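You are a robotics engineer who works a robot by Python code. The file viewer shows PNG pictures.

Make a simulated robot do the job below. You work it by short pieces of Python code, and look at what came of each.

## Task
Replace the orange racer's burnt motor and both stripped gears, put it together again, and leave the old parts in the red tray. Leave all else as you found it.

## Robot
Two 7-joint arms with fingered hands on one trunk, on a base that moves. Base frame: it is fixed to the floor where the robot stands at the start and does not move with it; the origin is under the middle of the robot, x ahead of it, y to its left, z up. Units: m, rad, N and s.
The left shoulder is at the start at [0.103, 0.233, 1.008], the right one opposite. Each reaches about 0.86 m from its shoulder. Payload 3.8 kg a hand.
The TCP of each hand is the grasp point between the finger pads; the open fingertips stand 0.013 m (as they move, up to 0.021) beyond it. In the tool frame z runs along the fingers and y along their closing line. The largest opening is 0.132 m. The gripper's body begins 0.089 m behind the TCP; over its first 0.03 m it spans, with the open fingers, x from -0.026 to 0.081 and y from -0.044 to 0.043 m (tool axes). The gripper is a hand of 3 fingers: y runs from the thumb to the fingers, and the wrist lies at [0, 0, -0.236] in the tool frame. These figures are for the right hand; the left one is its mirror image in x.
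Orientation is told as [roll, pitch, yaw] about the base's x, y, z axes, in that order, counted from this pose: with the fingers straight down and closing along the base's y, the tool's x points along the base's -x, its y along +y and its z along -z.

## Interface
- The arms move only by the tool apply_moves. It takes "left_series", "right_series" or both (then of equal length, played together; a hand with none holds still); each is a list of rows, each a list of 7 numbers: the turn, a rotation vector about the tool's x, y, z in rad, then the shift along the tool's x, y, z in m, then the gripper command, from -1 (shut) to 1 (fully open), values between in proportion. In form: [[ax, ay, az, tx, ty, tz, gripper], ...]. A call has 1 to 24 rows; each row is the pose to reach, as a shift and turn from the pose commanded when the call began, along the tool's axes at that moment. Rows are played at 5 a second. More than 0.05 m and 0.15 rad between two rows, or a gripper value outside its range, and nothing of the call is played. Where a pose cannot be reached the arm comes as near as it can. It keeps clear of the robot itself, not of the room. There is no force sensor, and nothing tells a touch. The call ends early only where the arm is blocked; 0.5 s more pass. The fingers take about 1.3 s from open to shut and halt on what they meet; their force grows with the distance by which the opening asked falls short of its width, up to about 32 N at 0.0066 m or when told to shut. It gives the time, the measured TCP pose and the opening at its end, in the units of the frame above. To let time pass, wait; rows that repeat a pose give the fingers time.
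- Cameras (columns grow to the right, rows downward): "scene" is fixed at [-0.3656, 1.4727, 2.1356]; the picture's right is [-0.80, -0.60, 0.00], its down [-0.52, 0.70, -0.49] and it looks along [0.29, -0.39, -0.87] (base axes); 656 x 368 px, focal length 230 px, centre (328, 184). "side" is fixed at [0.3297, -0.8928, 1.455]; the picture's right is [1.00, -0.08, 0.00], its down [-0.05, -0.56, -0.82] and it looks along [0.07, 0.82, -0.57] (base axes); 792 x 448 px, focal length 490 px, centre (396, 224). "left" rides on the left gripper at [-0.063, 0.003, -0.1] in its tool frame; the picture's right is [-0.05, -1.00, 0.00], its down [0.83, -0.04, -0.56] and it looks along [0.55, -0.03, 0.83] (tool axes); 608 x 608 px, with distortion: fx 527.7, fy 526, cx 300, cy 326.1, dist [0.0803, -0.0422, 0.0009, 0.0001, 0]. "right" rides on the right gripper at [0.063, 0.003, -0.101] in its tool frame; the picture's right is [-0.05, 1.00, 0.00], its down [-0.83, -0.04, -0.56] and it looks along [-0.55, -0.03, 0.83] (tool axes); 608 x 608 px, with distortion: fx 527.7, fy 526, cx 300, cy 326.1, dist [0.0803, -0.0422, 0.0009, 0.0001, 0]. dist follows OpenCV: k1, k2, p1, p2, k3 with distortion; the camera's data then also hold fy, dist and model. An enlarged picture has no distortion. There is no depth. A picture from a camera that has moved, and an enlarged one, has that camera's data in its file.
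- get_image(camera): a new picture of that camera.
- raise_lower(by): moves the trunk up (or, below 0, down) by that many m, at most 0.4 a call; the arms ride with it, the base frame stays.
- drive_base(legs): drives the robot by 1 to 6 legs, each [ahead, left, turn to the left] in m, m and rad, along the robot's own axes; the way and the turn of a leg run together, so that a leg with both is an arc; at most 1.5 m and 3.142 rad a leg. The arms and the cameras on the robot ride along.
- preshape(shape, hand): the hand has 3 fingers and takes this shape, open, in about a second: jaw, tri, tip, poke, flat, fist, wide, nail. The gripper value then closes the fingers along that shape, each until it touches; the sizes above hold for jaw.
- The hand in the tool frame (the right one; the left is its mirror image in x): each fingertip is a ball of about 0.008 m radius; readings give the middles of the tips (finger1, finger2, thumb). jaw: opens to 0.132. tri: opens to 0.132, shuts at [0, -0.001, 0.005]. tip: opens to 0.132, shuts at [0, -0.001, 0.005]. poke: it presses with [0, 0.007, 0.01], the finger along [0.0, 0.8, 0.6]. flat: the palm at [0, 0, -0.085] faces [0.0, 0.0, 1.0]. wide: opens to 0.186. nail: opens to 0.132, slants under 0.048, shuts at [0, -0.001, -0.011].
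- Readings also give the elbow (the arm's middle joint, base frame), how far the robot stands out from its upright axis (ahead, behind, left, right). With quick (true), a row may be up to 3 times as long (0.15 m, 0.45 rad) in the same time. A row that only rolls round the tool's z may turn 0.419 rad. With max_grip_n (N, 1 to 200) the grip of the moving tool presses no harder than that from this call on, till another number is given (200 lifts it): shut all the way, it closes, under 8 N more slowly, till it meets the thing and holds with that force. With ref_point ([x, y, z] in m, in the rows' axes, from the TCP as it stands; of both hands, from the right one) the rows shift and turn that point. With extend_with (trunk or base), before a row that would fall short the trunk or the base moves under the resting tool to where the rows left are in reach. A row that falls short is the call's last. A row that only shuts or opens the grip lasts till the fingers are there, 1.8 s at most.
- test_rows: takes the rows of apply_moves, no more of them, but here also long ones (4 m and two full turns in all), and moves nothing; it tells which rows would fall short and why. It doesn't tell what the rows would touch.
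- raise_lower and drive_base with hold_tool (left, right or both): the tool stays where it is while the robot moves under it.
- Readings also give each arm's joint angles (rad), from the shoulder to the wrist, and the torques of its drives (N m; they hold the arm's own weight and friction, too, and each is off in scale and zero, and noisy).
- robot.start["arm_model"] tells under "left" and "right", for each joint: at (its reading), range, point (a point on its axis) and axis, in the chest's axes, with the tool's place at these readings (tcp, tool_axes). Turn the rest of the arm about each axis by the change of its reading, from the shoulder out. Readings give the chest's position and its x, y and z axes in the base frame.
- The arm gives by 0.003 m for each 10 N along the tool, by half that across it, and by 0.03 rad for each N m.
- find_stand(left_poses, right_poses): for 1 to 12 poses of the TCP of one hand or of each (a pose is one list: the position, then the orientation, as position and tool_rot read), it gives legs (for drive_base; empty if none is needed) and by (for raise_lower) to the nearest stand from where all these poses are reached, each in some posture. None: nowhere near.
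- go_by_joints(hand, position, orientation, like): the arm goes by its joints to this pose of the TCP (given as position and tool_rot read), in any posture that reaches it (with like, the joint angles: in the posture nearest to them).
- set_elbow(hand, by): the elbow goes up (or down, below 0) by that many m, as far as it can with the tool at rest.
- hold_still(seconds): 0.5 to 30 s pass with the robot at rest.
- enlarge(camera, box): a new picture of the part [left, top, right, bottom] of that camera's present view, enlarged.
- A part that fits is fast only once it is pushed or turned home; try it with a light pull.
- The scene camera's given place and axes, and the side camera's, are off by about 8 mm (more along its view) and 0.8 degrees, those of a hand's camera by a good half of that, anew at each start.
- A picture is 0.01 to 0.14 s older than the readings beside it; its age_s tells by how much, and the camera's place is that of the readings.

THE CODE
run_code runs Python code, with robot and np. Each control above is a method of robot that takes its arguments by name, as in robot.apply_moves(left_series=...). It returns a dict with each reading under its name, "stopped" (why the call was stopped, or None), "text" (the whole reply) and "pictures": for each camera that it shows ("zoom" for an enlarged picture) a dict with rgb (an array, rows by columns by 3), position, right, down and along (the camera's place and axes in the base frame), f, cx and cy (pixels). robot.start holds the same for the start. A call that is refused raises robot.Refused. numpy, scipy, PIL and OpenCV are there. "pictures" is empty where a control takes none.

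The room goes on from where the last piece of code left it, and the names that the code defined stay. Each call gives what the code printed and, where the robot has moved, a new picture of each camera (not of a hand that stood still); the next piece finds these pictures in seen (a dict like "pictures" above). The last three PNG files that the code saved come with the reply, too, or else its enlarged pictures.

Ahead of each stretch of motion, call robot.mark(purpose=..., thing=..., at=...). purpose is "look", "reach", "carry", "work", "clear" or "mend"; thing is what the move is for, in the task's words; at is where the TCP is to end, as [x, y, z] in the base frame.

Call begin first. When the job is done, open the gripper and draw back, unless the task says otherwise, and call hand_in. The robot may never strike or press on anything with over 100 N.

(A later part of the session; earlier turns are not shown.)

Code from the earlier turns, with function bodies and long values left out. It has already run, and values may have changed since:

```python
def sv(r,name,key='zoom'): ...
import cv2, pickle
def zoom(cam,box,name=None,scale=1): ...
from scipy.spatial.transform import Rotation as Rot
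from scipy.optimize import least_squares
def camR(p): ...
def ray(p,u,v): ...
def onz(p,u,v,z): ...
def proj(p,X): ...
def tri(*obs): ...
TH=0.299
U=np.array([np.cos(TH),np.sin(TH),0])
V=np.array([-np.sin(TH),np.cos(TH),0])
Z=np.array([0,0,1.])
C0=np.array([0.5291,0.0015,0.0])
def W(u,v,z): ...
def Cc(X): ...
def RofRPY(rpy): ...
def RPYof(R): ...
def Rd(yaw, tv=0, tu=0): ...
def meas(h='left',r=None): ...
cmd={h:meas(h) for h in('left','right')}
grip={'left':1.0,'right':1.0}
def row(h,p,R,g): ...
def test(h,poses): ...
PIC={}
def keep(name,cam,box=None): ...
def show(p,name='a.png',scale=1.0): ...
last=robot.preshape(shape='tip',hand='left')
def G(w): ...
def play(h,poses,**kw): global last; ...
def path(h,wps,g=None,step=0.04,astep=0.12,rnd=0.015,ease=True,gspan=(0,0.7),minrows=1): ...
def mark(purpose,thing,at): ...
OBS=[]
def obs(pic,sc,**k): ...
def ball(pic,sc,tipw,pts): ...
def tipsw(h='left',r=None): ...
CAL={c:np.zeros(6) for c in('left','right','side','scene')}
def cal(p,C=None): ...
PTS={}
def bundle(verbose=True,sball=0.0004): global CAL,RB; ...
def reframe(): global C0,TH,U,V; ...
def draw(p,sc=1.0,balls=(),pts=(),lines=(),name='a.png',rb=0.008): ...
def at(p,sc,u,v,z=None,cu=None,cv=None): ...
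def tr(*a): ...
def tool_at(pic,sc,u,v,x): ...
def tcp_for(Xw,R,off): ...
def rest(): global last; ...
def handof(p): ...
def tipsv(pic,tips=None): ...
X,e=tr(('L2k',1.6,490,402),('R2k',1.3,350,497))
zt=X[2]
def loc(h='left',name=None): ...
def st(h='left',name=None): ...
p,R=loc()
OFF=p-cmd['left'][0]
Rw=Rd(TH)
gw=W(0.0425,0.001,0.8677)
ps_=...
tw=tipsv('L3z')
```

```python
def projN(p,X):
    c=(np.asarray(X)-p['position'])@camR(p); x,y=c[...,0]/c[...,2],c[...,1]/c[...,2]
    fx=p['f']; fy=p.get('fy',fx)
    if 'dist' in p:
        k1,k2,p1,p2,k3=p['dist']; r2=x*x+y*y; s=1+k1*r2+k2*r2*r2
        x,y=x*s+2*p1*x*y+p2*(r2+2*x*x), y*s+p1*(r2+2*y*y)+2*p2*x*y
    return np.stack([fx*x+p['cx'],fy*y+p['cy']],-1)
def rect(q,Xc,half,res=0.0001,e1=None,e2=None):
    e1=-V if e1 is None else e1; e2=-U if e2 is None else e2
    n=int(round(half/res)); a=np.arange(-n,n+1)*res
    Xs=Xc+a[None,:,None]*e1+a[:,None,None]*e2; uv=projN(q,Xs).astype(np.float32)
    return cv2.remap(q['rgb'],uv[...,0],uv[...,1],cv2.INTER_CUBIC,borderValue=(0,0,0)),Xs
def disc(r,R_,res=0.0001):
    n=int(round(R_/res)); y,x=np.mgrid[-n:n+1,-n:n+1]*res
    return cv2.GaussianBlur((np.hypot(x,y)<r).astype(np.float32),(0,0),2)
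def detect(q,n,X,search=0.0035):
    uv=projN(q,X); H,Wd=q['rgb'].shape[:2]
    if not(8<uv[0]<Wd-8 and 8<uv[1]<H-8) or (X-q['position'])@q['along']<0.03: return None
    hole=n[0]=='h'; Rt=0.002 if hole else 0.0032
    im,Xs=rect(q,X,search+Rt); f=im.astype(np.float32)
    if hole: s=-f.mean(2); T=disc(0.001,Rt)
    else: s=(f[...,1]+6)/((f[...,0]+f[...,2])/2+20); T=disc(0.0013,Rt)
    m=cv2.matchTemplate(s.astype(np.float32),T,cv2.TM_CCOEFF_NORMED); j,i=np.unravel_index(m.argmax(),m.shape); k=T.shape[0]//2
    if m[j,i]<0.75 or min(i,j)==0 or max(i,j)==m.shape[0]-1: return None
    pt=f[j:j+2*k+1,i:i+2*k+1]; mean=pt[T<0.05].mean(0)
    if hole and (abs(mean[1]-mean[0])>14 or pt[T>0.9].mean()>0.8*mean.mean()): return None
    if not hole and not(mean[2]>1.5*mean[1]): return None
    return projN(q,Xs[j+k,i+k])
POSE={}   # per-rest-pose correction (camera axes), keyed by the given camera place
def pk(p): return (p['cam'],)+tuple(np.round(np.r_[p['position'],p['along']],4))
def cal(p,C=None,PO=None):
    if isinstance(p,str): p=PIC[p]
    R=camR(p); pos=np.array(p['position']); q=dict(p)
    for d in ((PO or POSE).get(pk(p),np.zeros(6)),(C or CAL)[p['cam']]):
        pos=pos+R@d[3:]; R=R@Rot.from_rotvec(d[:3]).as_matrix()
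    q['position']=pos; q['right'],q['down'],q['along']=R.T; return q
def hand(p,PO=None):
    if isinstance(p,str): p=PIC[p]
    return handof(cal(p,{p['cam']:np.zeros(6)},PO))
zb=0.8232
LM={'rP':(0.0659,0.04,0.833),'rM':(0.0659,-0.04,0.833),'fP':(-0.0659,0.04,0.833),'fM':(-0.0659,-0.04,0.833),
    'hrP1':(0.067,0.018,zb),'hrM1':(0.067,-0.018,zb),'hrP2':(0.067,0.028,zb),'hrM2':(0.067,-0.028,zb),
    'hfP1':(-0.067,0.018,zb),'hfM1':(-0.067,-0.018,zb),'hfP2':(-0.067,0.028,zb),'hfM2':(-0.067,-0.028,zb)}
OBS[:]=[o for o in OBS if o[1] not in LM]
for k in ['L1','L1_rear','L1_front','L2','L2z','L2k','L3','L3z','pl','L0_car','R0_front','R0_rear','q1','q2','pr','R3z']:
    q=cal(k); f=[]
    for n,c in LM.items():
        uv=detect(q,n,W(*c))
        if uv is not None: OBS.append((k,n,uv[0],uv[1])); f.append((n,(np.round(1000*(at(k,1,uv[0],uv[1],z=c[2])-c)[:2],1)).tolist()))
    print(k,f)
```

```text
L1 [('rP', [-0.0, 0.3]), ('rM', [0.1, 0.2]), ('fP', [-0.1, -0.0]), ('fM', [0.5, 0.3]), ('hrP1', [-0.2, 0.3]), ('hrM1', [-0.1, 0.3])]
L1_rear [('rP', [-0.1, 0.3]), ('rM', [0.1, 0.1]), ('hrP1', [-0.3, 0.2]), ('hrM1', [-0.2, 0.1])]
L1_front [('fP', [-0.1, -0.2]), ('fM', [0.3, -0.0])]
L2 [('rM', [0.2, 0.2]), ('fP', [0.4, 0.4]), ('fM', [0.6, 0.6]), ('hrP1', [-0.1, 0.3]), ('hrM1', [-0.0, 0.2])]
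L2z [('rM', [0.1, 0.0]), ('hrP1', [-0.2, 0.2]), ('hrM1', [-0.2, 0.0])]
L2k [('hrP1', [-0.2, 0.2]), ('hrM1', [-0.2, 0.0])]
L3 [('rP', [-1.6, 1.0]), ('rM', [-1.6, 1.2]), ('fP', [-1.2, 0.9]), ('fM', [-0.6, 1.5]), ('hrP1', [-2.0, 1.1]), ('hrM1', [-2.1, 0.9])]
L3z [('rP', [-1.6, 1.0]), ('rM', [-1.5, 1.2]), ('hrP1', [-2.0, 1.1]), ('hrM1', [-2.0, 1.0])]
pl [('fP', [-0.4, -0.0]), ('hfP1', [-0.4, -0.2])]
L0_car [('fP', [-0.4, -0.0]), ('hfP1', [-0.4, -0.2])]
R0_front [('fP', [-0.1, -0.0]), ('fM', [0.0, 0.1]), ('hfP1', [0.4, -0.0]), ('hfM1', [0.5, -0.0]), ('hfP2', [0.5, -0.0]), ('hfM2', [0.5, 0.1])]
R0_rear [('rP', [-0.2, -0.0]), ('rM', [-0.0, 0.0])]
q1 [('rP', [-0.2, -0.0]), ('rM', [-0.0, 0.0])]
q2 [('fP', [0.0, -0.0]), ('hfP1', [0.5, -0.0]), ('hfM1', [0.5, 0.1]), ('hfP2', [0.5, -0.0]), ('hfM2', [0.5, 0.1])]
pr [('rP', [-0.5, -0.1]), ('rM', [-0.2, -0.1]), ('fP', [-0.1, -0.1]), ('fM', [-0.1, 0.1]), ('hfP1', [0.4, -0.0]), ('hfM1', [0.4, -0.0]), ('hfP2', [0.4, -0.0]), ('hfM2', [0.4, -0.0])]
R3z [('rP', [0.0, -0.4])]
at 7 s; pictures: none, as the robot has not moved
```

```python
def cal(p,C=None,PO=None):
    if isinstance(p,str): p=PIC[p]
    R=camR(p); pos=np.array(p['position']); q=dict(p)
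    for d in ((PO or POSE).get(pk(p),np.zeros(6)),(C or CAL)[p['cam']]):
        pos=pos+R@d[3:]; R=R@Rot.from_rotvec(d[:3]).as_matrix()
    q['position']=pos; q['right'],q['down'],q['along']=R.T; q['cx']=p['cx']-.5; q['cy']=p['cy']-.5; return q
def dloc(k,u,v):
    q=cal(k); d=camR(q).T@ray(q,u,v)[1]; return d
BALL=[]
def ball(pic,sc,posepic,tip,pts):
    for u,v in pts: BALL.append((pic,posepic,np.array(tip,float),(u+.5)/sc-.5,(v+.5)/sc-.5))
T2=[[-0.012,0.0196,0.005],[0.012,0.0196,0.005],[0,-0.0225,0.0038]]
ball('L2z',1.6,'L2z',T2[0],[(240,262),(280,295),(305,365),(297,410),(270,450)])
ball('L2z',1.6,'L2z',T2[1],[(255,554),(290,587),(309,640),(300,685),(272,722)])
ball('L2z',1.6,'L2z',T2[2],[(778,418),(715,436),(676,478),(656,545),(664,597)])
ball('R2z',1.3,'L2z',T2[0],[(576,430),(585,405),(610,386),(590,465)])
ball('R2z',1.3,'L2z',T2[1],[(596,325),(604,300),(630,280),(610,360)])
ball('R2z',1.3,'L2z',T2[2],[(330,353),(375,368),(400,395),(409,425)])
T3=[[-0.012,0.0426,0.0048],[0.012,0.0426,0.0048],[0,-0.0437,0.0042]]
ball('L3z',1.7,'L3z',T3[0],[(80,452),(115,485),(129,535),(118,572)])
ball('L3z',1.7,'L3z',T3[1],[(110,680),(143,705),(156,745),(146,783)])
ball('L3z',1.7,'L3z',T3[2],[(970,594),(925,606),(895,635),(884,672),(892,715)])
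ball('R3z',1.3,'L3z',T3[0],[(681,230),(688,205),(710,189),(694,260)])
ball('R3z',1.3,'L3z',T3[1],[(669,125),(677,98),(700,80),(682,157)])
ball('R3z',1.3,'L3z',T3[2],[(130,264),(170,275),(192,300)])
obs('L3z',1.7,wsRP=(473,592),wsRM=(540,594),wsFP=(468,730),wsFM=(532,732),ck2P=(413,866),ck2M=(571,875),ckP=(418,982),ckM=(558,986),clipRM=(720,823),clipFM=(711,896),plRP=(143,35))
def bundle(verbose=True):
    global CAL,RB,C0,TH,U,V,POSE,ZOFF
    from collections import Counter
    cnt=Counter(o[1] for o in OBS); names=[n for n in cnt if cnt[n]>1 and n not in LM]; O=[o for o in OBS if o[1] in names or o[1] in LM]
    X0=np.array([tri(*[(cal(o[0]),o[2],o[3]) for o in O if o[1]==n])[0] for n in names])
    pics=sorted({o[0] for o in O}|{b[0] for b in BALL}|{b[1] for b in BALL}); keys=sorted({pk(PIC[k]) for k in pics})
    dO=[dloc(o[0],o[2],o[3]) for o in O]; dB=[dloc(b[0],b[3],b[4]) for b in BALL]; idx={n:i for i,n in enumerate(names)}
    nk=len(keys); n0=20+6*nk
    def un(x):
        C=dict(CAL); C['left']=x[:6]; C['right']=x[6:12]; PO={k:x[20+6*i:26+6*i] for i,k in enumerate(keys)}
        return C,PO
    def lm(x,n):
        c=np.array(LM[n],float)
        if n[0]=='h': c[0]=np.sign(c[0])*x[18]; c[2]+=x[17]
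        if n in('rP','rM','fP','fM'): c[0]=np.sign(c[0])*x[19]
        c[2]+=x[16]; return c
    def f(x):
        C,PO=un(x); X=x[n0:].reshape(-1,3); rb=x[12]; th=x[15]
        Rz=np.array([[np.cos(th),-np.sin(th),0],[np.sin(th),np.cos(th),0],[0,0,1]]); c0=np.array([x[13],x[14],0])
        cp={k:cal(k,C,PO) for k in pics}; cr={k:camR(cp[k]) for k in pics}; r=[]
        for o,d in zip(O,dO):
            Xp=c0+Rz@lm(x,o[1]) if o[1] in LM else X[idx[o[1]]]
            c=cr[o[0]].T@(Xp-cp[o[0]]['position']); r+=list((c[:2]-d[:2]/d[2]*c[2])/0.00015)
        hp={k:hand(k,PO) for k in {b[1] for b in BALL}}
        for b,d in zip(BALL,dB):
            p,R=hp[b[1]]; c=cr[b[0]].T@(p+R@b[2]-cp[b[0]]['position']); r.append((np.linalg.norm(np.cross(c,d))-rb)/0.0007)
        for c in('left','right'): r+=list(C[c][:3]/0.006)+list(C[c][3:]/0.003)
        for k in keys: r+=list(PO[k][:3]/0.002)+list(PO[k][3:]/0.0008)
        r.append((rb-0.008)/0.0005)
        return np.array(r)
    x0=np.concatenate([CAL['left'],CAL['right'],[0.008,C0[0],C0[1],TH,0,0,LM['hrP1'][0],LM['rP'][0]]]+[POSE.get(k,np.zeros(6)) for k in keys]+[X0.ravel()])
    s=least_squares(f,x0,x_scale=0.001,loss='soft_l1',f_scale=2.0,max_nfev=30); x=s.x
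    CAL,PO=un(x); POSE.update(PO); RB=x[12]; C0=np.array([x[13],x[14],0]); TH=x[15]; U=np.array([np.cos(TH),np.sin(TH),0]); V=np.array([-np.sin(TH),np.cos(TH),0])
    r=f(x); ro=r[:2*len(O)].reshape(-1,2)
    for n in list(LM): LM[n]=tuple(lm(x,n))
    for n,X in zip(names,x[n0:].reshape(-1,3)): PTS[n]=X
    for n in LM: PTS[n]=W(*LM[n])
    print('rms',np.sqrt((ro**2).mean()).round(2),'ball',RB.round(4),np.sqrt((r[2*len(O):2*len(O)+len(BALL)]**2).mean()).round(2),'C0',C0,TH,np.array(LM['rP']),np.array(LM['hrP1']))
    print({c:CAL[c].round(4).tolist() for c in('left','right')})
    print('worst',[(O[i][0],O[i][1],ro[i].round(1).tolist()) for i in np.argsort(-np.abs(ro).max(1))[:4]])
    if verbose:
        for k in keys: print(k[:4],PO[k])
        for n in names: print(n,Cc(PTS[n]))
bundle()
for k in('L1','L2z','L3z'): p,R=hand(k); print(k,Cc(p),RPYof(R),Cc(PIC[k]['hand'][0]))
print(Cc(cmd['left'][0]))
```

```text
rms 0.45 ball 0.0083 0.69 C0 [ 0.5273 -0.0017  0.    ] 0.300345590568445 [0.0661 0.04   0.8329] [0.067  0.018  0.8235]
{'left': [-0.0054, 0.001, 0.0016, 0.0013, 0.0011, -0.0006], 'right': [-0.0006, -0.0024, -0.0004, -0.003, -0.0022, -0.0017]}
worst [('q1', 'clipFM', [-2.3, 0.8]), ('L3', 'hrM1', [-1.2, -1.5]), ('L3z', 'clipFM', [-1.2, -0.0]), ('L3z', 'ck2P', [0.5, 1.1])]
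('left', np.float64(0.5269), np.float64(0.1521), np.float64(1.0867)) [-0.0006 -0.0011 -0.0011 -0.0003 -0.0001 -0.0004]
('left', np.float64(0.626), np.float64(0.0329), np.float64(0.9683)) [ 0.0005  0.0008  0.0003  0.0007 -0.0007 -0.0012]
('left', np.float64(0.6565), np.float64(0.045), np.float64(1.0202)) [ 0.     -0.0013  0.0011 -0.0001  0.0001  0.0002]
('left', np.float64(0.6584), np.float64(0.031), np.float64(0.9861)) [ 0.0002  0.0009 -0.0011 -0.      0.0004  0.0005]
('left', np.float64(0.6585), np.float64(0.0308), np.float64(0.9862)) [-0.0006  0.0007  0.0003 -0.0002  0.0002  0.0007]
('right', np.float64(0.2884), np.float64(-0.1185), np.float64(1.0997)) [-0.0002  0.0001 -0.     -0.0003 -0.     -0.0002]
('right', np.float64(0.2884), np.float64(-0.1185), np.float64(1.0997)) [ 0.0001 -0.0004  0.0003 -0.     -0.      0.0001]
('right', np.float64(0.2885), np.float64(-0.1186), np.float64(1.0997)) [ 0.0001  0.0001 -0.0003  0.0001 -0.0001 -0.    ]
wsRP [0.0506 0.003  0.8637]
wsRM [ 0.0505 -0.0031  0.8635]
wsFP [0.0356 0.003  0.8636]
wsFM [ 0.0356 -0.003   0.8635]
ckP [-0.002   0.0079  0.8594]
ckM [-0.002  -0.0081  0.8594]
ck2P [0.014  0.0086 0.8582]
ck2M [ 0.0138 -0.0087  0.8584]
stP [-0.0199  0.0034  0.851 ]
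stM [-0.0199 -0.0035  0.8509]
clipRM [ 0.0061 -0.0289  0.8375]
clipFM [-0.0062 -0.0291  0.8373]
plFP [-0.0851  0.0472  0.7841]
plRP [0.0847 0.0482 0.7792]
L1 [0.0737 0.0035 0.9198] [0.0001 0.0026 0.3013] [0.0731 0.0037 0.9195]
L2z [0.072  0.0024 0.8853] [-0.0027  0.001   0.0912] [0.0715 0.0008 0.8851]
L3z [0.043  0.0002 0.8682] [-0.0026 -0.0022  0.2968] [ 0.043  -0.0016  0.8673]
[ 0.0429 -0.0004  0.868 ]
at 7 s; pictures: none, as the robot has not moved
```

```python
def fixpose(k,extra=(),verbose=True,sp=0.001,sr=0.002):
    p=PIC[k]; key=pk(p); POSE.pop(key,None); O=[]
    for it in range(2):
        q=cal(k); O=[]
        for n,c in LM.items():
            uv=detect(q,n,W(*c),search=0.004 if it==0 else 0.001)
            if uv is not None: O.append((n,W(*c),dloc(k,*uv)))
        for n,X,kk,u,v in extra: O.append((n,X,dloc(kk,u,v)))
        if not O: 
            if verbose: print(' no landmarks')
            return 0
        def f(x):
            q=cal(k,None,{key:x}); R=camR(q); r=[]
            for n,X,d in O:
                c=R.T@(X-q['position']); r+=list((c[:2]-d[:2]/d[2]*c[2])/0.00015)
            return np.r_[r,x[:3]/sr,x[3:]/sp]
        s=least_squares(f,POSE.get(key,np.zeros(6)),x_scale=0.001,loss='soft_l1',f_scale=2.0); POSE[key]=s.x
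    if verbose: print(' marks',[o[0] for o in O],'res',np.abs(f(s.x)[:-6]).max().round(1),'corr',s.x)
    return len(O)
NP=[0]
def loc(h='left',name=None,verbose=True):
    NP[0]+=1; name=name or '%s#%d'%(h,NP[0]); keep(name,h); fixpose(name,verbose=verbose); PIC[name]['tips']=last[h+'_fingertips']; PIC[name]['cmd']=cmd[h]
    globals()['LASTPIC']=name
    return hand(name)
def st(name=None,h='left'):
    p,R=loc(h,name); tips=np.array(last[h+'_fingertips'])
    print('t',last['t'],'vis',Cc(p),'read',Cc(meas(h)[0]),'cmd',Cc(cmd[h][0]),'rpy',RPYof(R),'w',last[h+'_grip_width'])
    print(' tips tool',tips.tolist(),'car',[Cc(p+R@t).round(4).tolist() for t in tips])
    print(' tau',last[h+'_joint torques'],'q',last[h+'_joint angles'])
    return p,R
def tipsv(pic,tips=None):
    p,R=hand(pic); return [p+R@np.array(t) for t in (tips if tips is not None else last['left_fingertips'])]
def shut(N,h='left',rows=1):
    return play(h,[(cmd[h][0],cmd[h][1],-1.0)]*rows,max_grip_n=N)
shut(14)
p,R=st('Lw1')
draw(keep('Rw1','right',[430,420,608,598]),1.3,name='b.png')
```

```text
marks ['rP', 'rM', 'fP', 'fM', 'hrP1', 'hrM1'] res 1.2 corr [-0.0008  0.003  -0.0039 -0.     -0.001  -0.0012]
t 8.4 vis [0.043  0.0007 0.868 ] read [ 0.043  -0.0016  0.8672] cmd [ 0.0429 -0.0004  0.868 ] rpy [-0.0013 -0.0009  0.3013] w 0.0515
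 tips tool [[-0.0124, 0.0339, 0.0055], [0.0114, 0.0338, 0.005], [0.0002, -0.0344, 0.0035]] car [[0.0554, 0.0346, 0.8625], [0.0316, 0.0345, 0.8629], [0.0429, -0.0337, 0.8645]]
 tau [17.6, 4.58, 6.11, -1.18, -0.04, 0.14, -0.06] q [2.293, 0.703, -1.379, 1.326, -1.36, 1.632, -0.143]
at 9 s; pictures: scene, left, side, b.png
```

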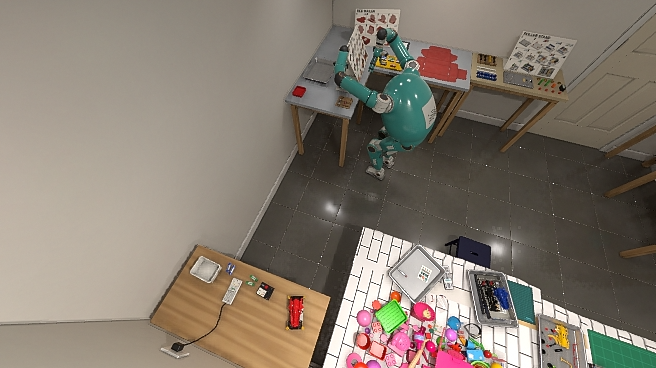

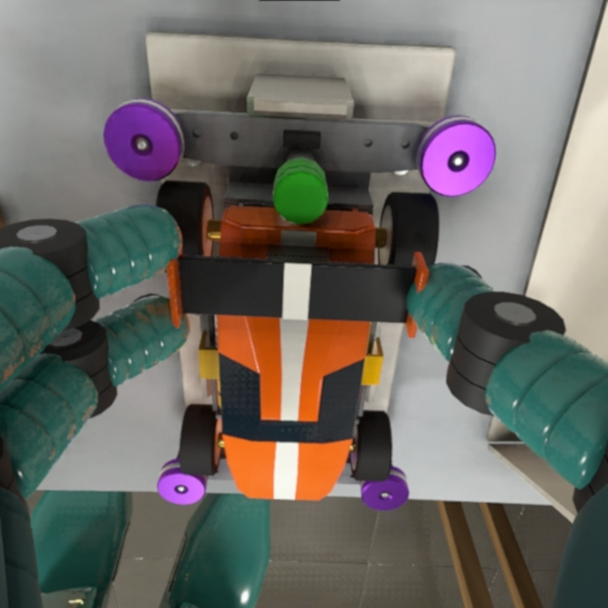

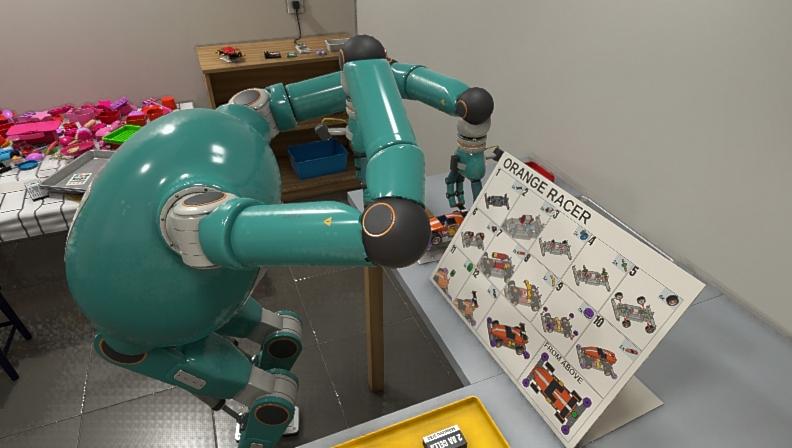

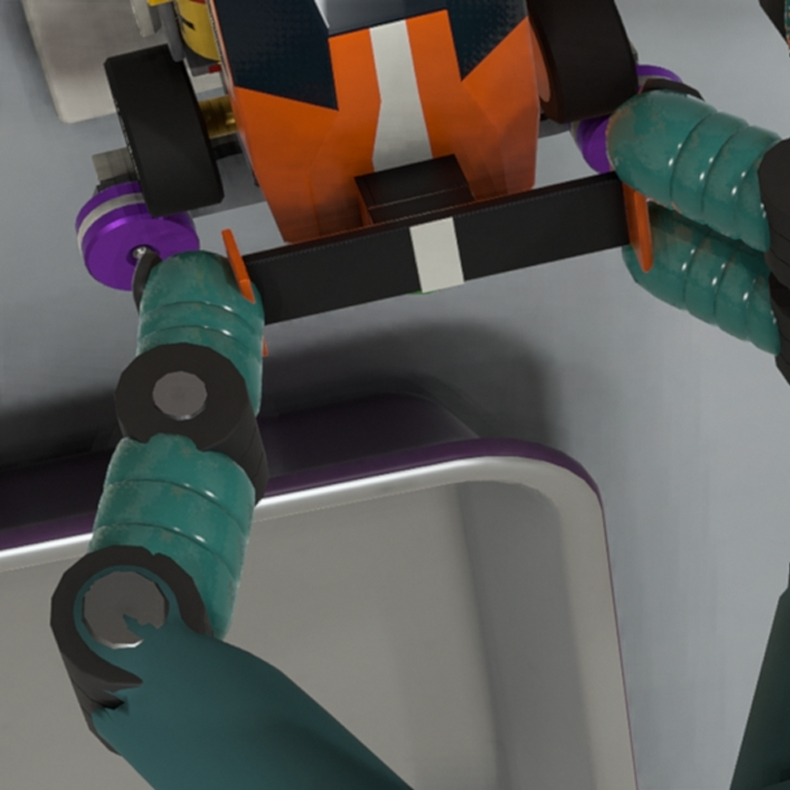

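```python
def rel(d,n=2,h='left',g=None,R=None,**kw):
    p0,Rr=cmd[h]; d=d[0]*U+d[1]*V+d[2]*Z; g0=grip[h]; g1=g0 if g is None else g
    rv=np.zeros(3) if R is None else Rot.from_matrix(Rr.T@R).as_rotvec()
    return play(h,[(p0+d*k/n,Rr@Rot.from_rotvec(rv*k/n).as_matrix(),g0+(g1-g0)*k/n) for k in range(1,n+1)],**kw)
mark('work',"the orange racer's wing",W(0.043,0,0.888))
rel([0,0,0.006],3)
p,R=st('Lw2')
draw(keep('Rw2','right',[390,240,608,560]),1.5,pts=[PTS[k] for k in ('fP','fM','rP','rM','ckP','ckM','wsFP','wsFM','plFP')],name='b.png')
```

```text
marks ['rP', 'rM', 'fP', 'fM', 'hrP1', 'hrM1', 'hrP2', 'hrM2'] res 1.9 corr [-0.0389  0.0006 -0.0049 -0.0013 -0.0073  0.0031]
t 9.6 vis [0.0431 0.0009 0.869 ] read [0.0434 0.001  0.8738] cmd [ 0.0429 -0.0004  0.874 ] rpy [-0.0013  0.0371  0.3015] w 0.0511
 tips tool [[-0.0124, 0.0339, 0.0055], [0.0114, 0.0338, 0.005], [-0.0002, -0.0349, 0.004]] car [[0.0553, 0.0348, 0.863], [0.0315, 0.0347, 0.8644], [0.0432, -0.034, 0.865]]
 tau [18.97, 5.38, 6.19, -1.25, 0.04, 0.1, -0.03] q [2.302, 0.703, -1.374, 1.321, -1.354, 1.642, -0.145]
at 10 s; pictures: scene, left, side, b.png
```

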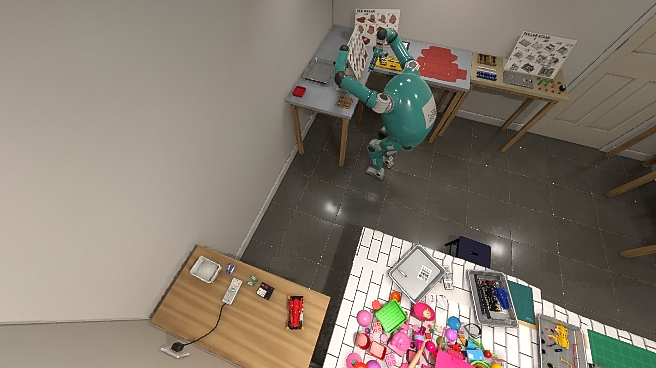

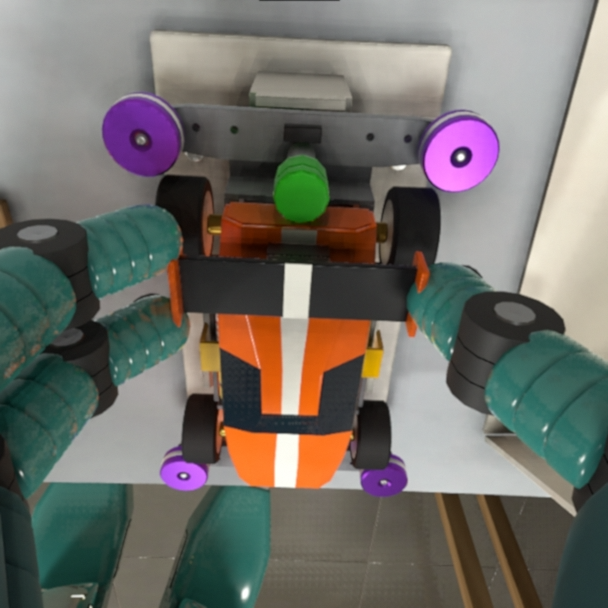

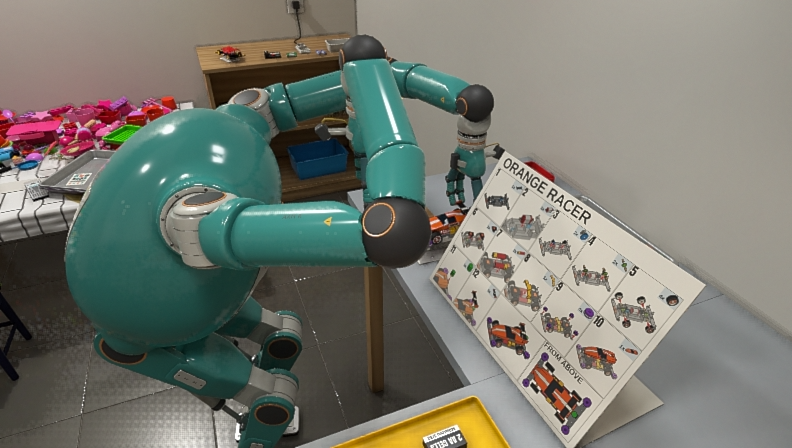

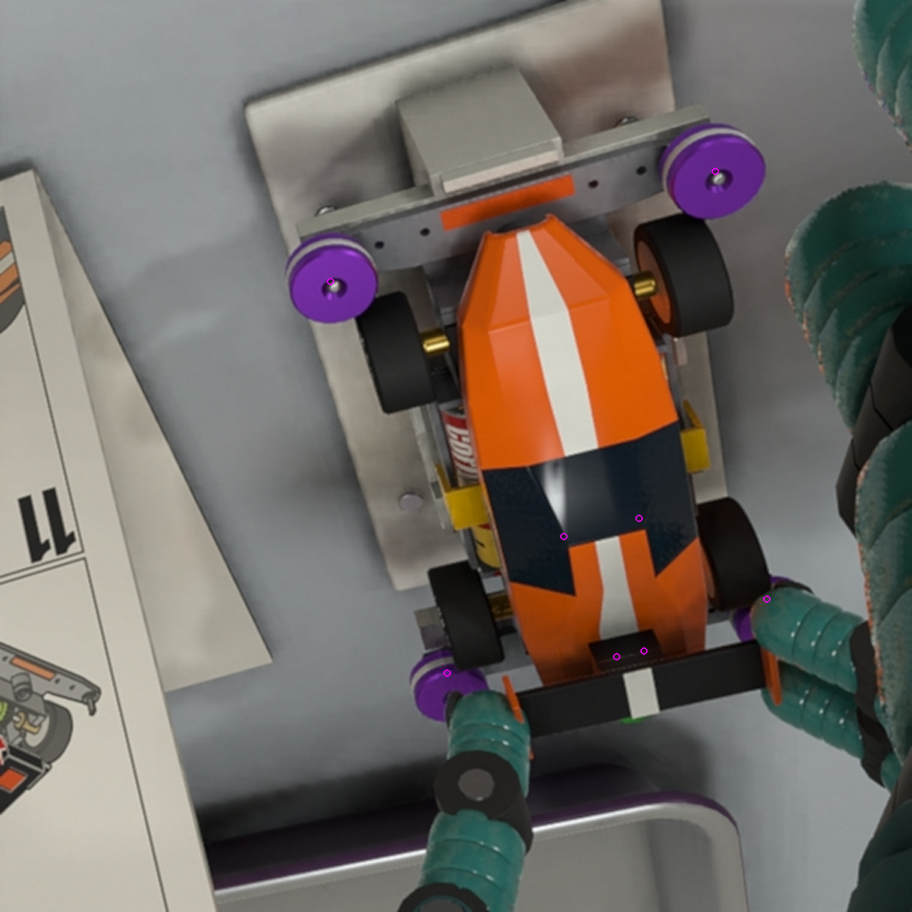

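```python
mark('mend',"the orange racer",W(0.043,0,0.868))
rel([0,0.0003,-0.006],3)
p,R=st('Lw3')
mark('reach',"the orange racer, to hold it down",W(-0.022,0,0.86))
last=robot.preshape(shape='poke',hand='right'); print(last['text'])
show(keep('R4','right'),'a.png')
show(keep('S4','side',[300,60,480,260]),'b.png',1.3)
show(keep('Sc4','scene',[350,20,400,60]),'c.png',1.3)
```

```text
marks ['rP', 'rM', 'fP', 'fM', 'hrP1', 'hrM1'] res 1.4 corr [ 0.0008  0.0016 -0.0049 -0.0007 -0.0011 -0.0006]
t 10.6 vis [0.043  0.0009 0.8681] read [ 0.0436 -0.0004  0.8675] cmd [ 0.0429 -0.0001  0.868 ] rpy [-0.0017 -0.0003  0.3007] w 0.0511
 tips tool [[-0.0124, 0.0339, 0.0055], [0.0114, 0.0338, 0.005], [-0.0002, -0.0349, 0.004]] car [[0.0554, 0.0347, 0.8625], [0.0316, 0.0346, 0.863], [0.0433, -0.0341, 0.8641]]
 tau [17.27, 5.48, 5.89, -1.03, -0.13, -0.08, -0.08] q [2.293, 0.705, -1.377, 1.33, -1.36, 1.634, -0.143]
t: 12.2
left_position: [0.5691, 0.0108, 0.8674]
left_tool_rot: [0.0, 0.003, 0.295]
left_grip_width: 0.0511
left_shape: tip
left_fingertips: [[-0.0124, 0.0339, 0.0055], [0.0114, 0.0338, 0.005], [-0.0002, -0.0349, 0.004]]
left_joint angles: [2.293, 0.705, -1.377, 1.33, -1.36, 1.634, -0.141]
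left_joint torques: [17.15, 4.88, 5.96, -0.76, -0.05, -0.08, -0.01]
left_elbow: [0.4168, 0.27, 1.0763]
right_position: [0.3514, -0.1233, 0.9985]
right_tool_rot: [0.0, -0.001, 0.0]
right_grip_width: 0.0
right_shape: poke
right_fingertips: [[0.0125, 0.0158, -0.0185], [-0.0116, 0.0158, -0.0181], [-0.0004, 0.0271, -0.0136]]
right_joint angles: [2.211, 1.066, -0.724, 2.124, 2.164, -2.011, 0.187]
right_joint torques: [12.16, 1.75, 4.2, -2.59, 0.02, 0.0, 0.04]
right_elbow: [0.3753, -0.3835, 1.0919]
trunk travel left (down, up): [-0.3, 0.182]
robot x, y, heading: [0.0035, 0.0005, -0.001]
stands out: [0.654, 0.29, 0.332, 0.459]
chest position: [0.0545, -0.0005, 1.0011]
chest axes: [[0.843, 0.0, -0.5379], [0.0, 1.0, 0.0], [0.5379, 0.0, 0.843]]
at 12 s; pictures: scene, right, left, side, a.png, b.png, c.png
```

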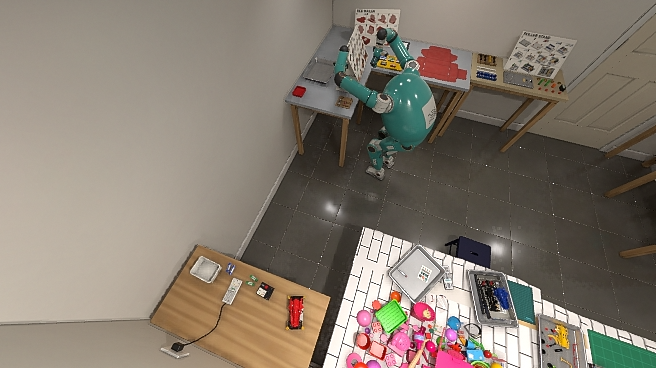

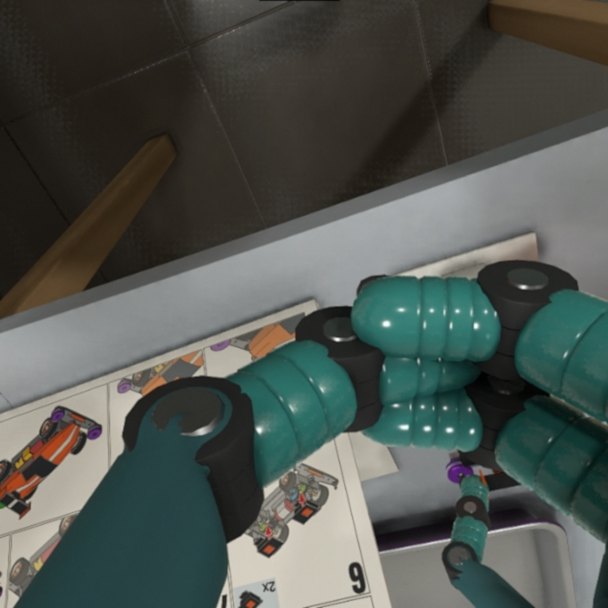

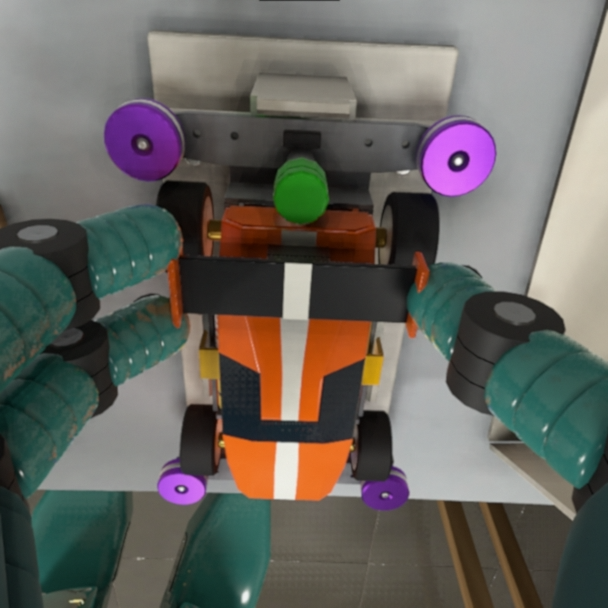

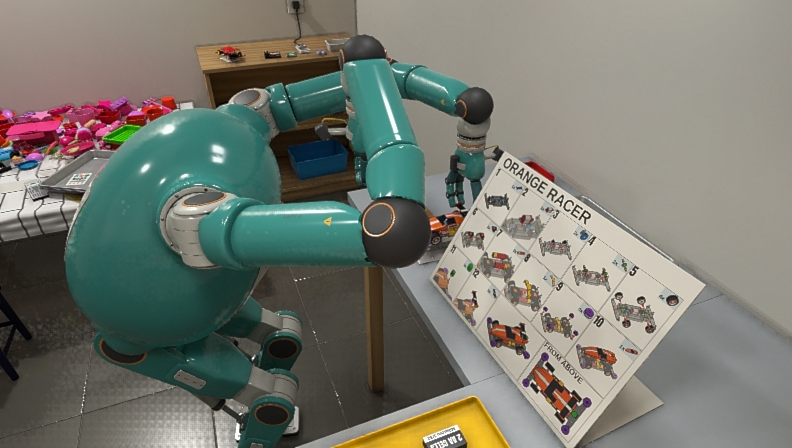

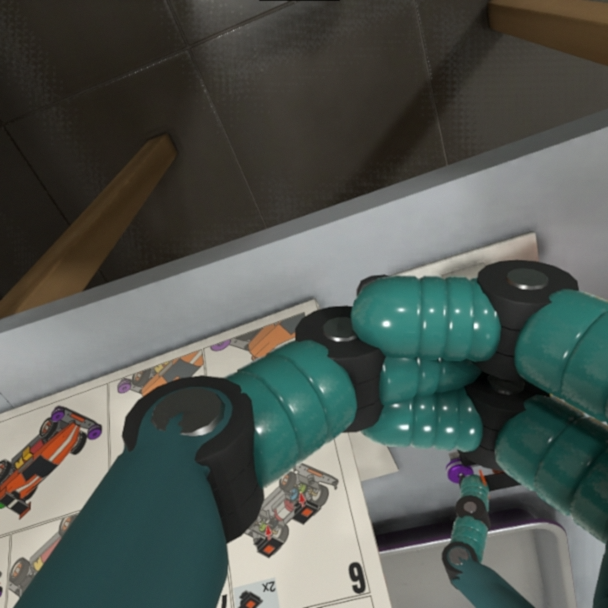

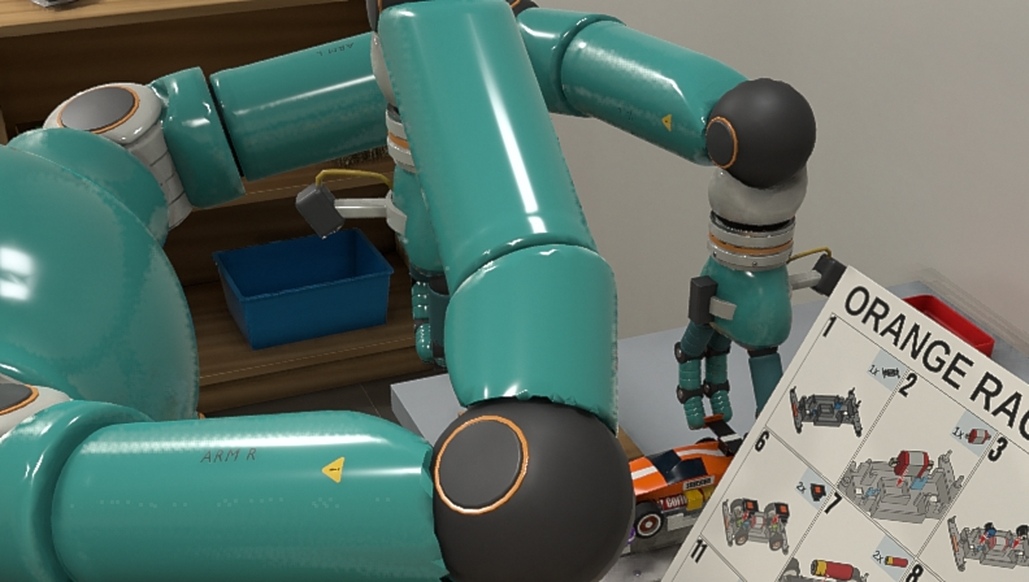

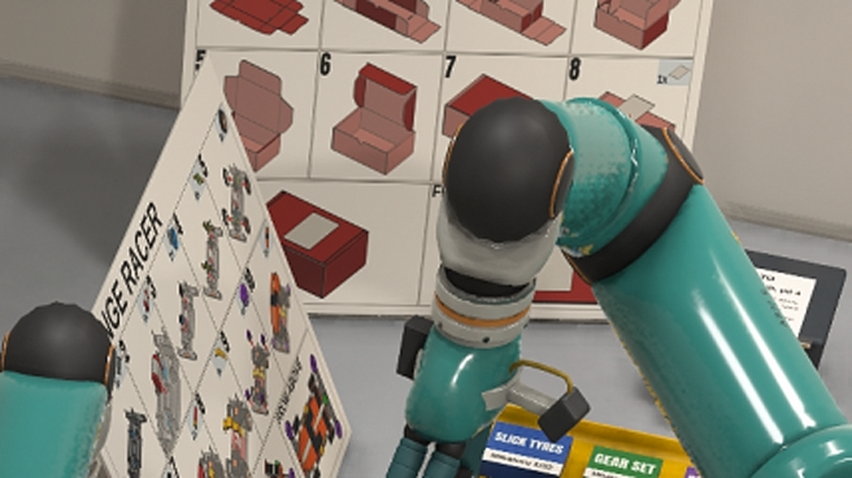

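```python
last=robot.preshape(shape='jaw',hand='right'); grip['right']=1.0
print(last['right_fingertips'],last['right_grip_width'])
AM=robot.start['arm_model']
def fk(h,q,r=None):
    r=r or last; m=AM[h]; Rc=np.array(r['chest axes']).T; pc=np.array(r['chest position'])
    Rm=np.eye(3); t=np.zeros(3); pts=[]; axs=[]
    for i in range(7):
        a=Rm@np.array(m['axis'][i]); p=Rm@np.array(m['point'][i])+t; pts.append(pc+Rc@p); axs.append(Rc@a)
        Q=Rot.from_rotvec(a/np.linalg.norm(a)*(q[i]-m['at'][i])).as_matrix(); Rm=Q@Rm; t=Q@(t-p)+p
    return pc+Rc@(Rm@np.array(m['tcp'])+t),Rc@Rm@np.array(m['tool_axes']).T,np.array(pts),np.array(axs)
def force(h,r1,r0,pt=None):
    p,R,P,A=fk(h,r1[h+'_joint angles'],r1); p=p if pt is None else pt
    J=np.cross(A,p-P); d=np.array(r1[h+'_joint torques'])-np.array(r0[h+'_joint torques']); w=1/np.array([1.0,.8,.7,.5,.12,.12,.12])
    F=np.linalg.solve((J*w[:,None]).T@(J*w[:,None])+np.eye(3)*0.01,(J*w[:,None]).T@(d*w))
    return np.array([F@U,F@V,F[2]]).round(1)   # force the hand puts on things
print(fk('left',last['left_joint angles'])[0],last['left_position'])
Rh=Rd(TH,-0.70); TT=np.array([0,-0.037,0.004])
print('hood',at('q2',1.6,527,786,cv=0.0),at('q2',1.6,462,581,cv=0.0))
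hv=tcp_for(W(-0.024,0,0.868),Rh,TT)
print(test('right',[(hv+np.array([-0.03,-0.01,0.04]),Rh),(hv,Rh),(hv-0.015*Z,Rh),(tcp_for(W(-0.067,-0.02,0.828),Rh,TT),Rh)]))
show(keep('Tab','scene',[385,42,410,62]),'a.png',1.3)
```

```text
[[0.0122, 0.0691, 0.007], [-0.0117, 0.0685, 0.0064], [0.0012, -0.0712, 0.0061]] 0.1306
[0.567  0.0106 0.8676] [0.5692, 0.0108, 0.8674]
hood [-0.0542  0.      0.8462] [-0.0684 -0.      0.8355]
every row is in reach
right fingertips at the last pose, as now bent (base frame): [[0.431, 0.059, 0.819], [0.448, 0.065, 0.834], [0.48, -0.072, 0.827]]
at 13 s; pictures: scene, right, side, a.png
```

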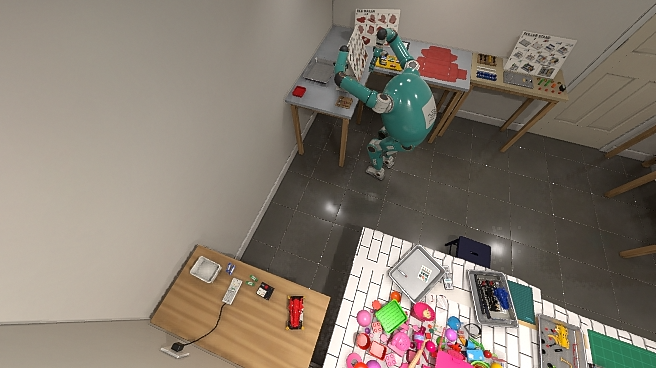

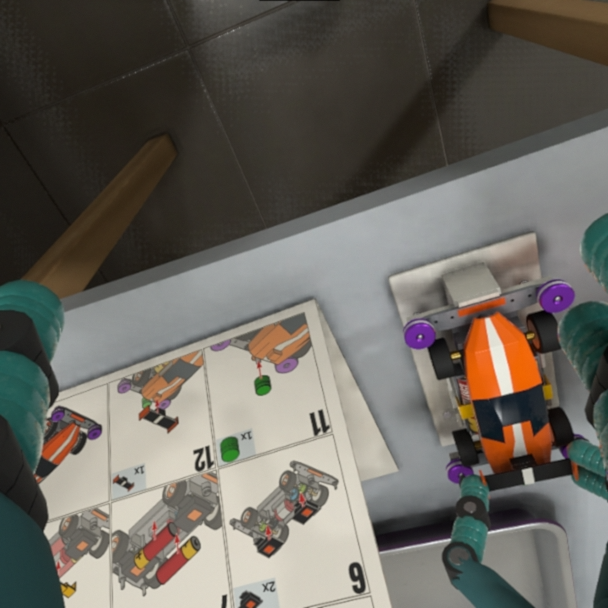

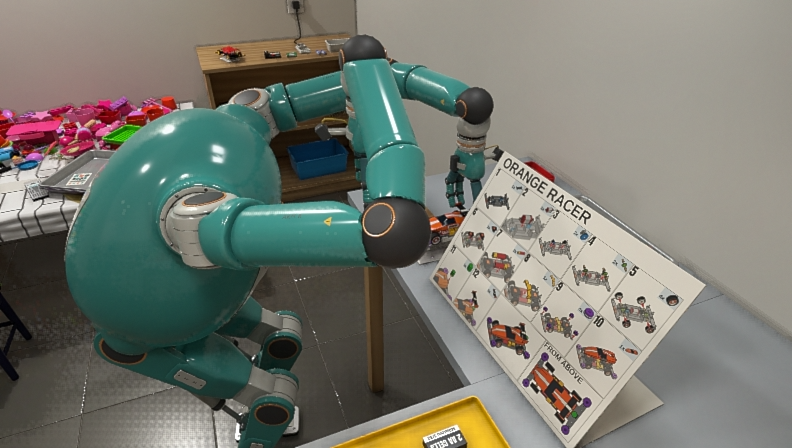

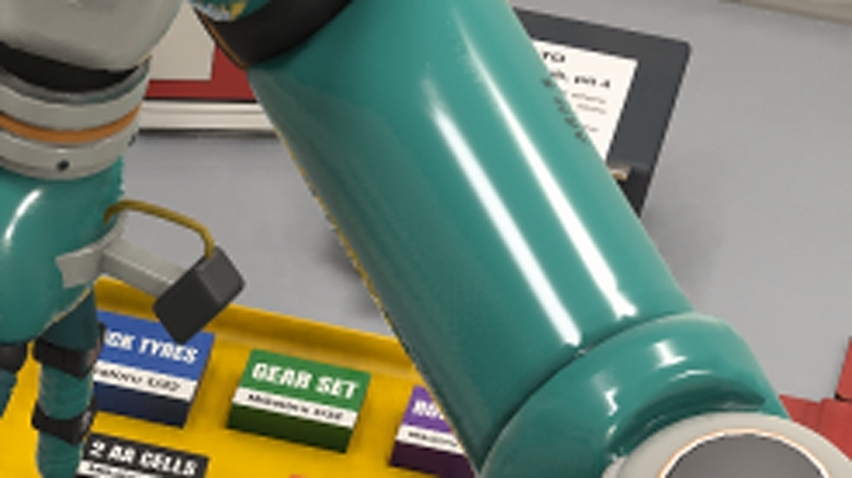

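```python
mark('reach',"the orange racer, to hold it down",hv-0.012*Z)
play('right',path('right',[(hv-0.035*U+0.035*Z,Rh),(hv,Rh)],g=G(0.056),gspan=(0,0.5),minrows=10,rnd=0.025))
p,R=st('Rh1','right'); free_r=last
print(last['right_elbow'],last['chest position'])
keep('Lh1','left'); fixpose('Lh1')
draw(keep('Lh1z','left',[100,280,440,580]),1.4,balls=[p+R@np.array(t) for t in last['right_fingertips']],name='a.png')
```

```text
marks ['fP'] res 0.1 corr [ 0.0002  0.0002  0.0001  0.0004 -0.0003 -0.0002]
t 15.6 vis [-0.0255  0.0385  0.8706] read [-0.0276  0.0385  0.872 ] cmd [-0.0266  0.037   0.8711] rpy [-0.0039 -0.6999  0.3018] w 0.0546
 tips tool [[0.0116, 0.0366, 0.0055], [-0.0122, 0.036, 0.0047], [0.0008, -0.0374, 0.0035]] car [[-0.0308, 0.075, 0.8588], [-0.0131, 0.0745, 0.8747], [-0.0239, 0.0011, 0.8675]]
 tau [13.61, 2.54, 5.71, -1.12, -0.67, -0.02, 0.08] q [2.22, 0.82, -1.318, 2.227, 1.047, -1.546, 0.056]
[0.4112, -0.3063, 1.0646] [0.0558, 0.0003, 0.9995]
 marks ['rP', 'rM', 'fP', 'fM', 'hrP1', 'hrM1'] res 0.7 corr [ 0.001   0.0022 -0.0055 -0.001  -0.001  -0.0005]
at 16 s; pictures: scene, right, side, a.png
```

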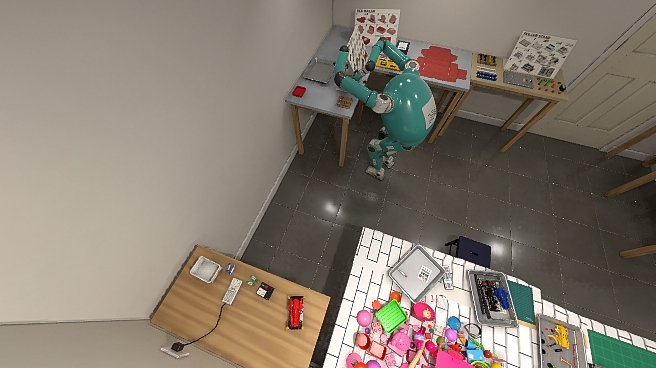

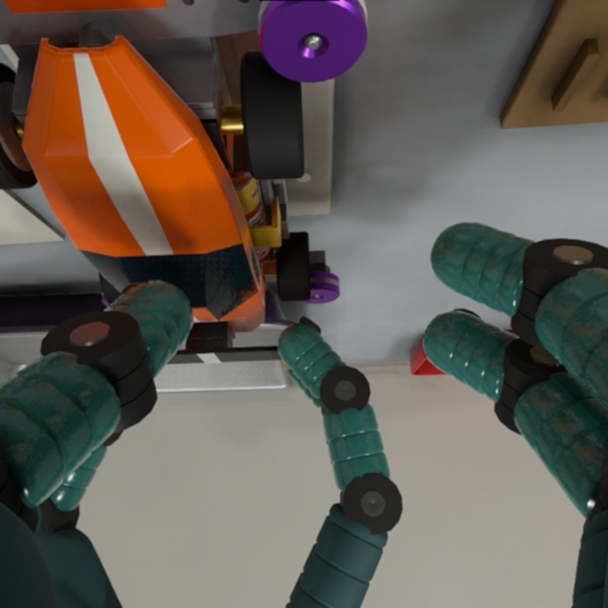

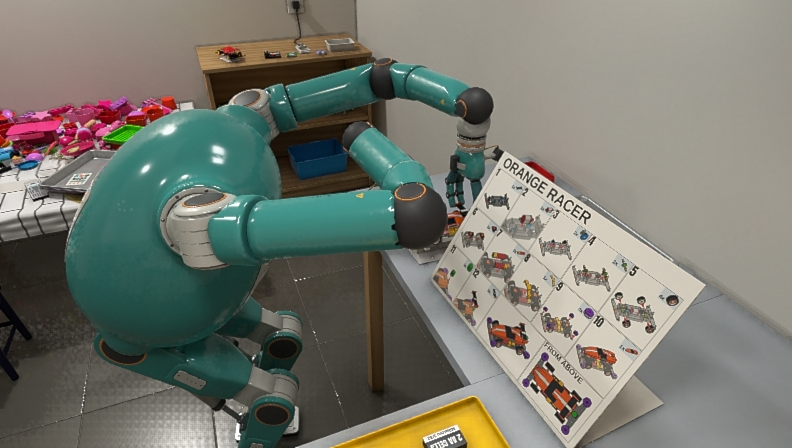

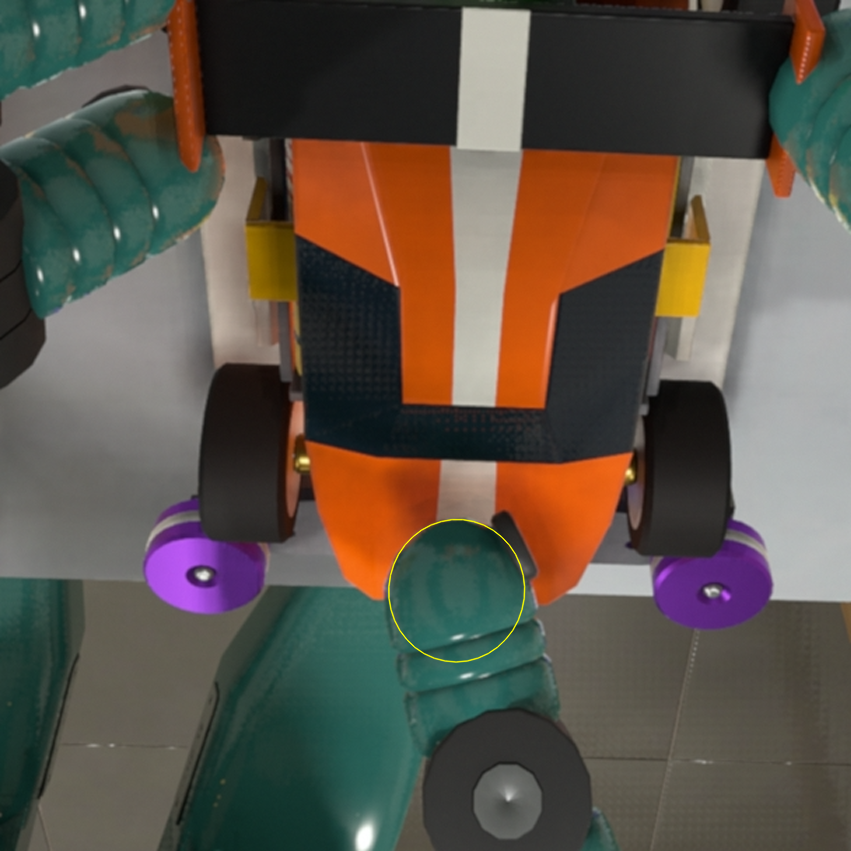

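```python
mark('work',"the orange racer, to hold it down",hv-0.013*Z)
rel([0,-0.001,-0.013],4,'right')
p,R=st('Rh2','right'); print('F',force('right',last,free_r,p+R@TT))
p,R=st('Lw4'); free_l=last
```

```text
marks ['fP', 'hfP1', 'hfP2'] res 0.3 corr [-0.0002 -0.0001 -0.0001 -0.0002  0.0007  0.    ]
t 16.6 vis [-0.0259  0.0376  0.8641] read [-0.0262  0.0377  0.8622] cmd [-0.0266  0.036   0.8581] rpy [-0.0099 -0.7109  0.307 ] w 0.0552
 tips tool [[0.0116, 0.0366, 0.0055], [-0.0122, 0.036, 0.0047], [0.0008, -0.0374, 0.0035]] car [[-0.0311, 0.0741, 0.8521], [-0.0136, 0.0736, 0.8683], [-0.0242, 0.0001, 0.8613]]
 tau [9.62, 0.62, 2.33, -0.14, 0.99, 0.23, 0.4] q [2.204, 0.817, -1.332, 2.234, 1.014, -1.546, 0.065]
F [-2.  -0.2 -8.5]
 marks ['rP', 'rM', 'fP', 'fM', 'hrP1', 'hrM1'] res 1.2 corr [ 0.0009  0.0021 -0.0059 -0.0009 -0.001  -0.0006]
t 16.6 vis [0.043  0.0009 0.8681] read [ 0.0436 -0.0004  0.8675] cmd [ 0.0429 -0.0001  0.868 ] rpy [-0.0018 -0.0013  0.3023] w 0.0509
 tips tool [[-0.0124, 0.0339, 0.0055], [0.0114, 0.0338, 0.005], [-0.0002, -0.0349, 0.004]] car [[0.0553, 0.0349, 0.8626], [0.0315, 0.0347, 0.8631], [0.0432, -0.034, 0.8642]]
 tau [16.9, 4.79, 6.15, -1.28, 0.03, 0.13, -0.04] q [2.297, 0.707, -1.375, 1.33, -1.36, 1.635, -0.141]
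at 17 s; pictures: scene, right, side
```

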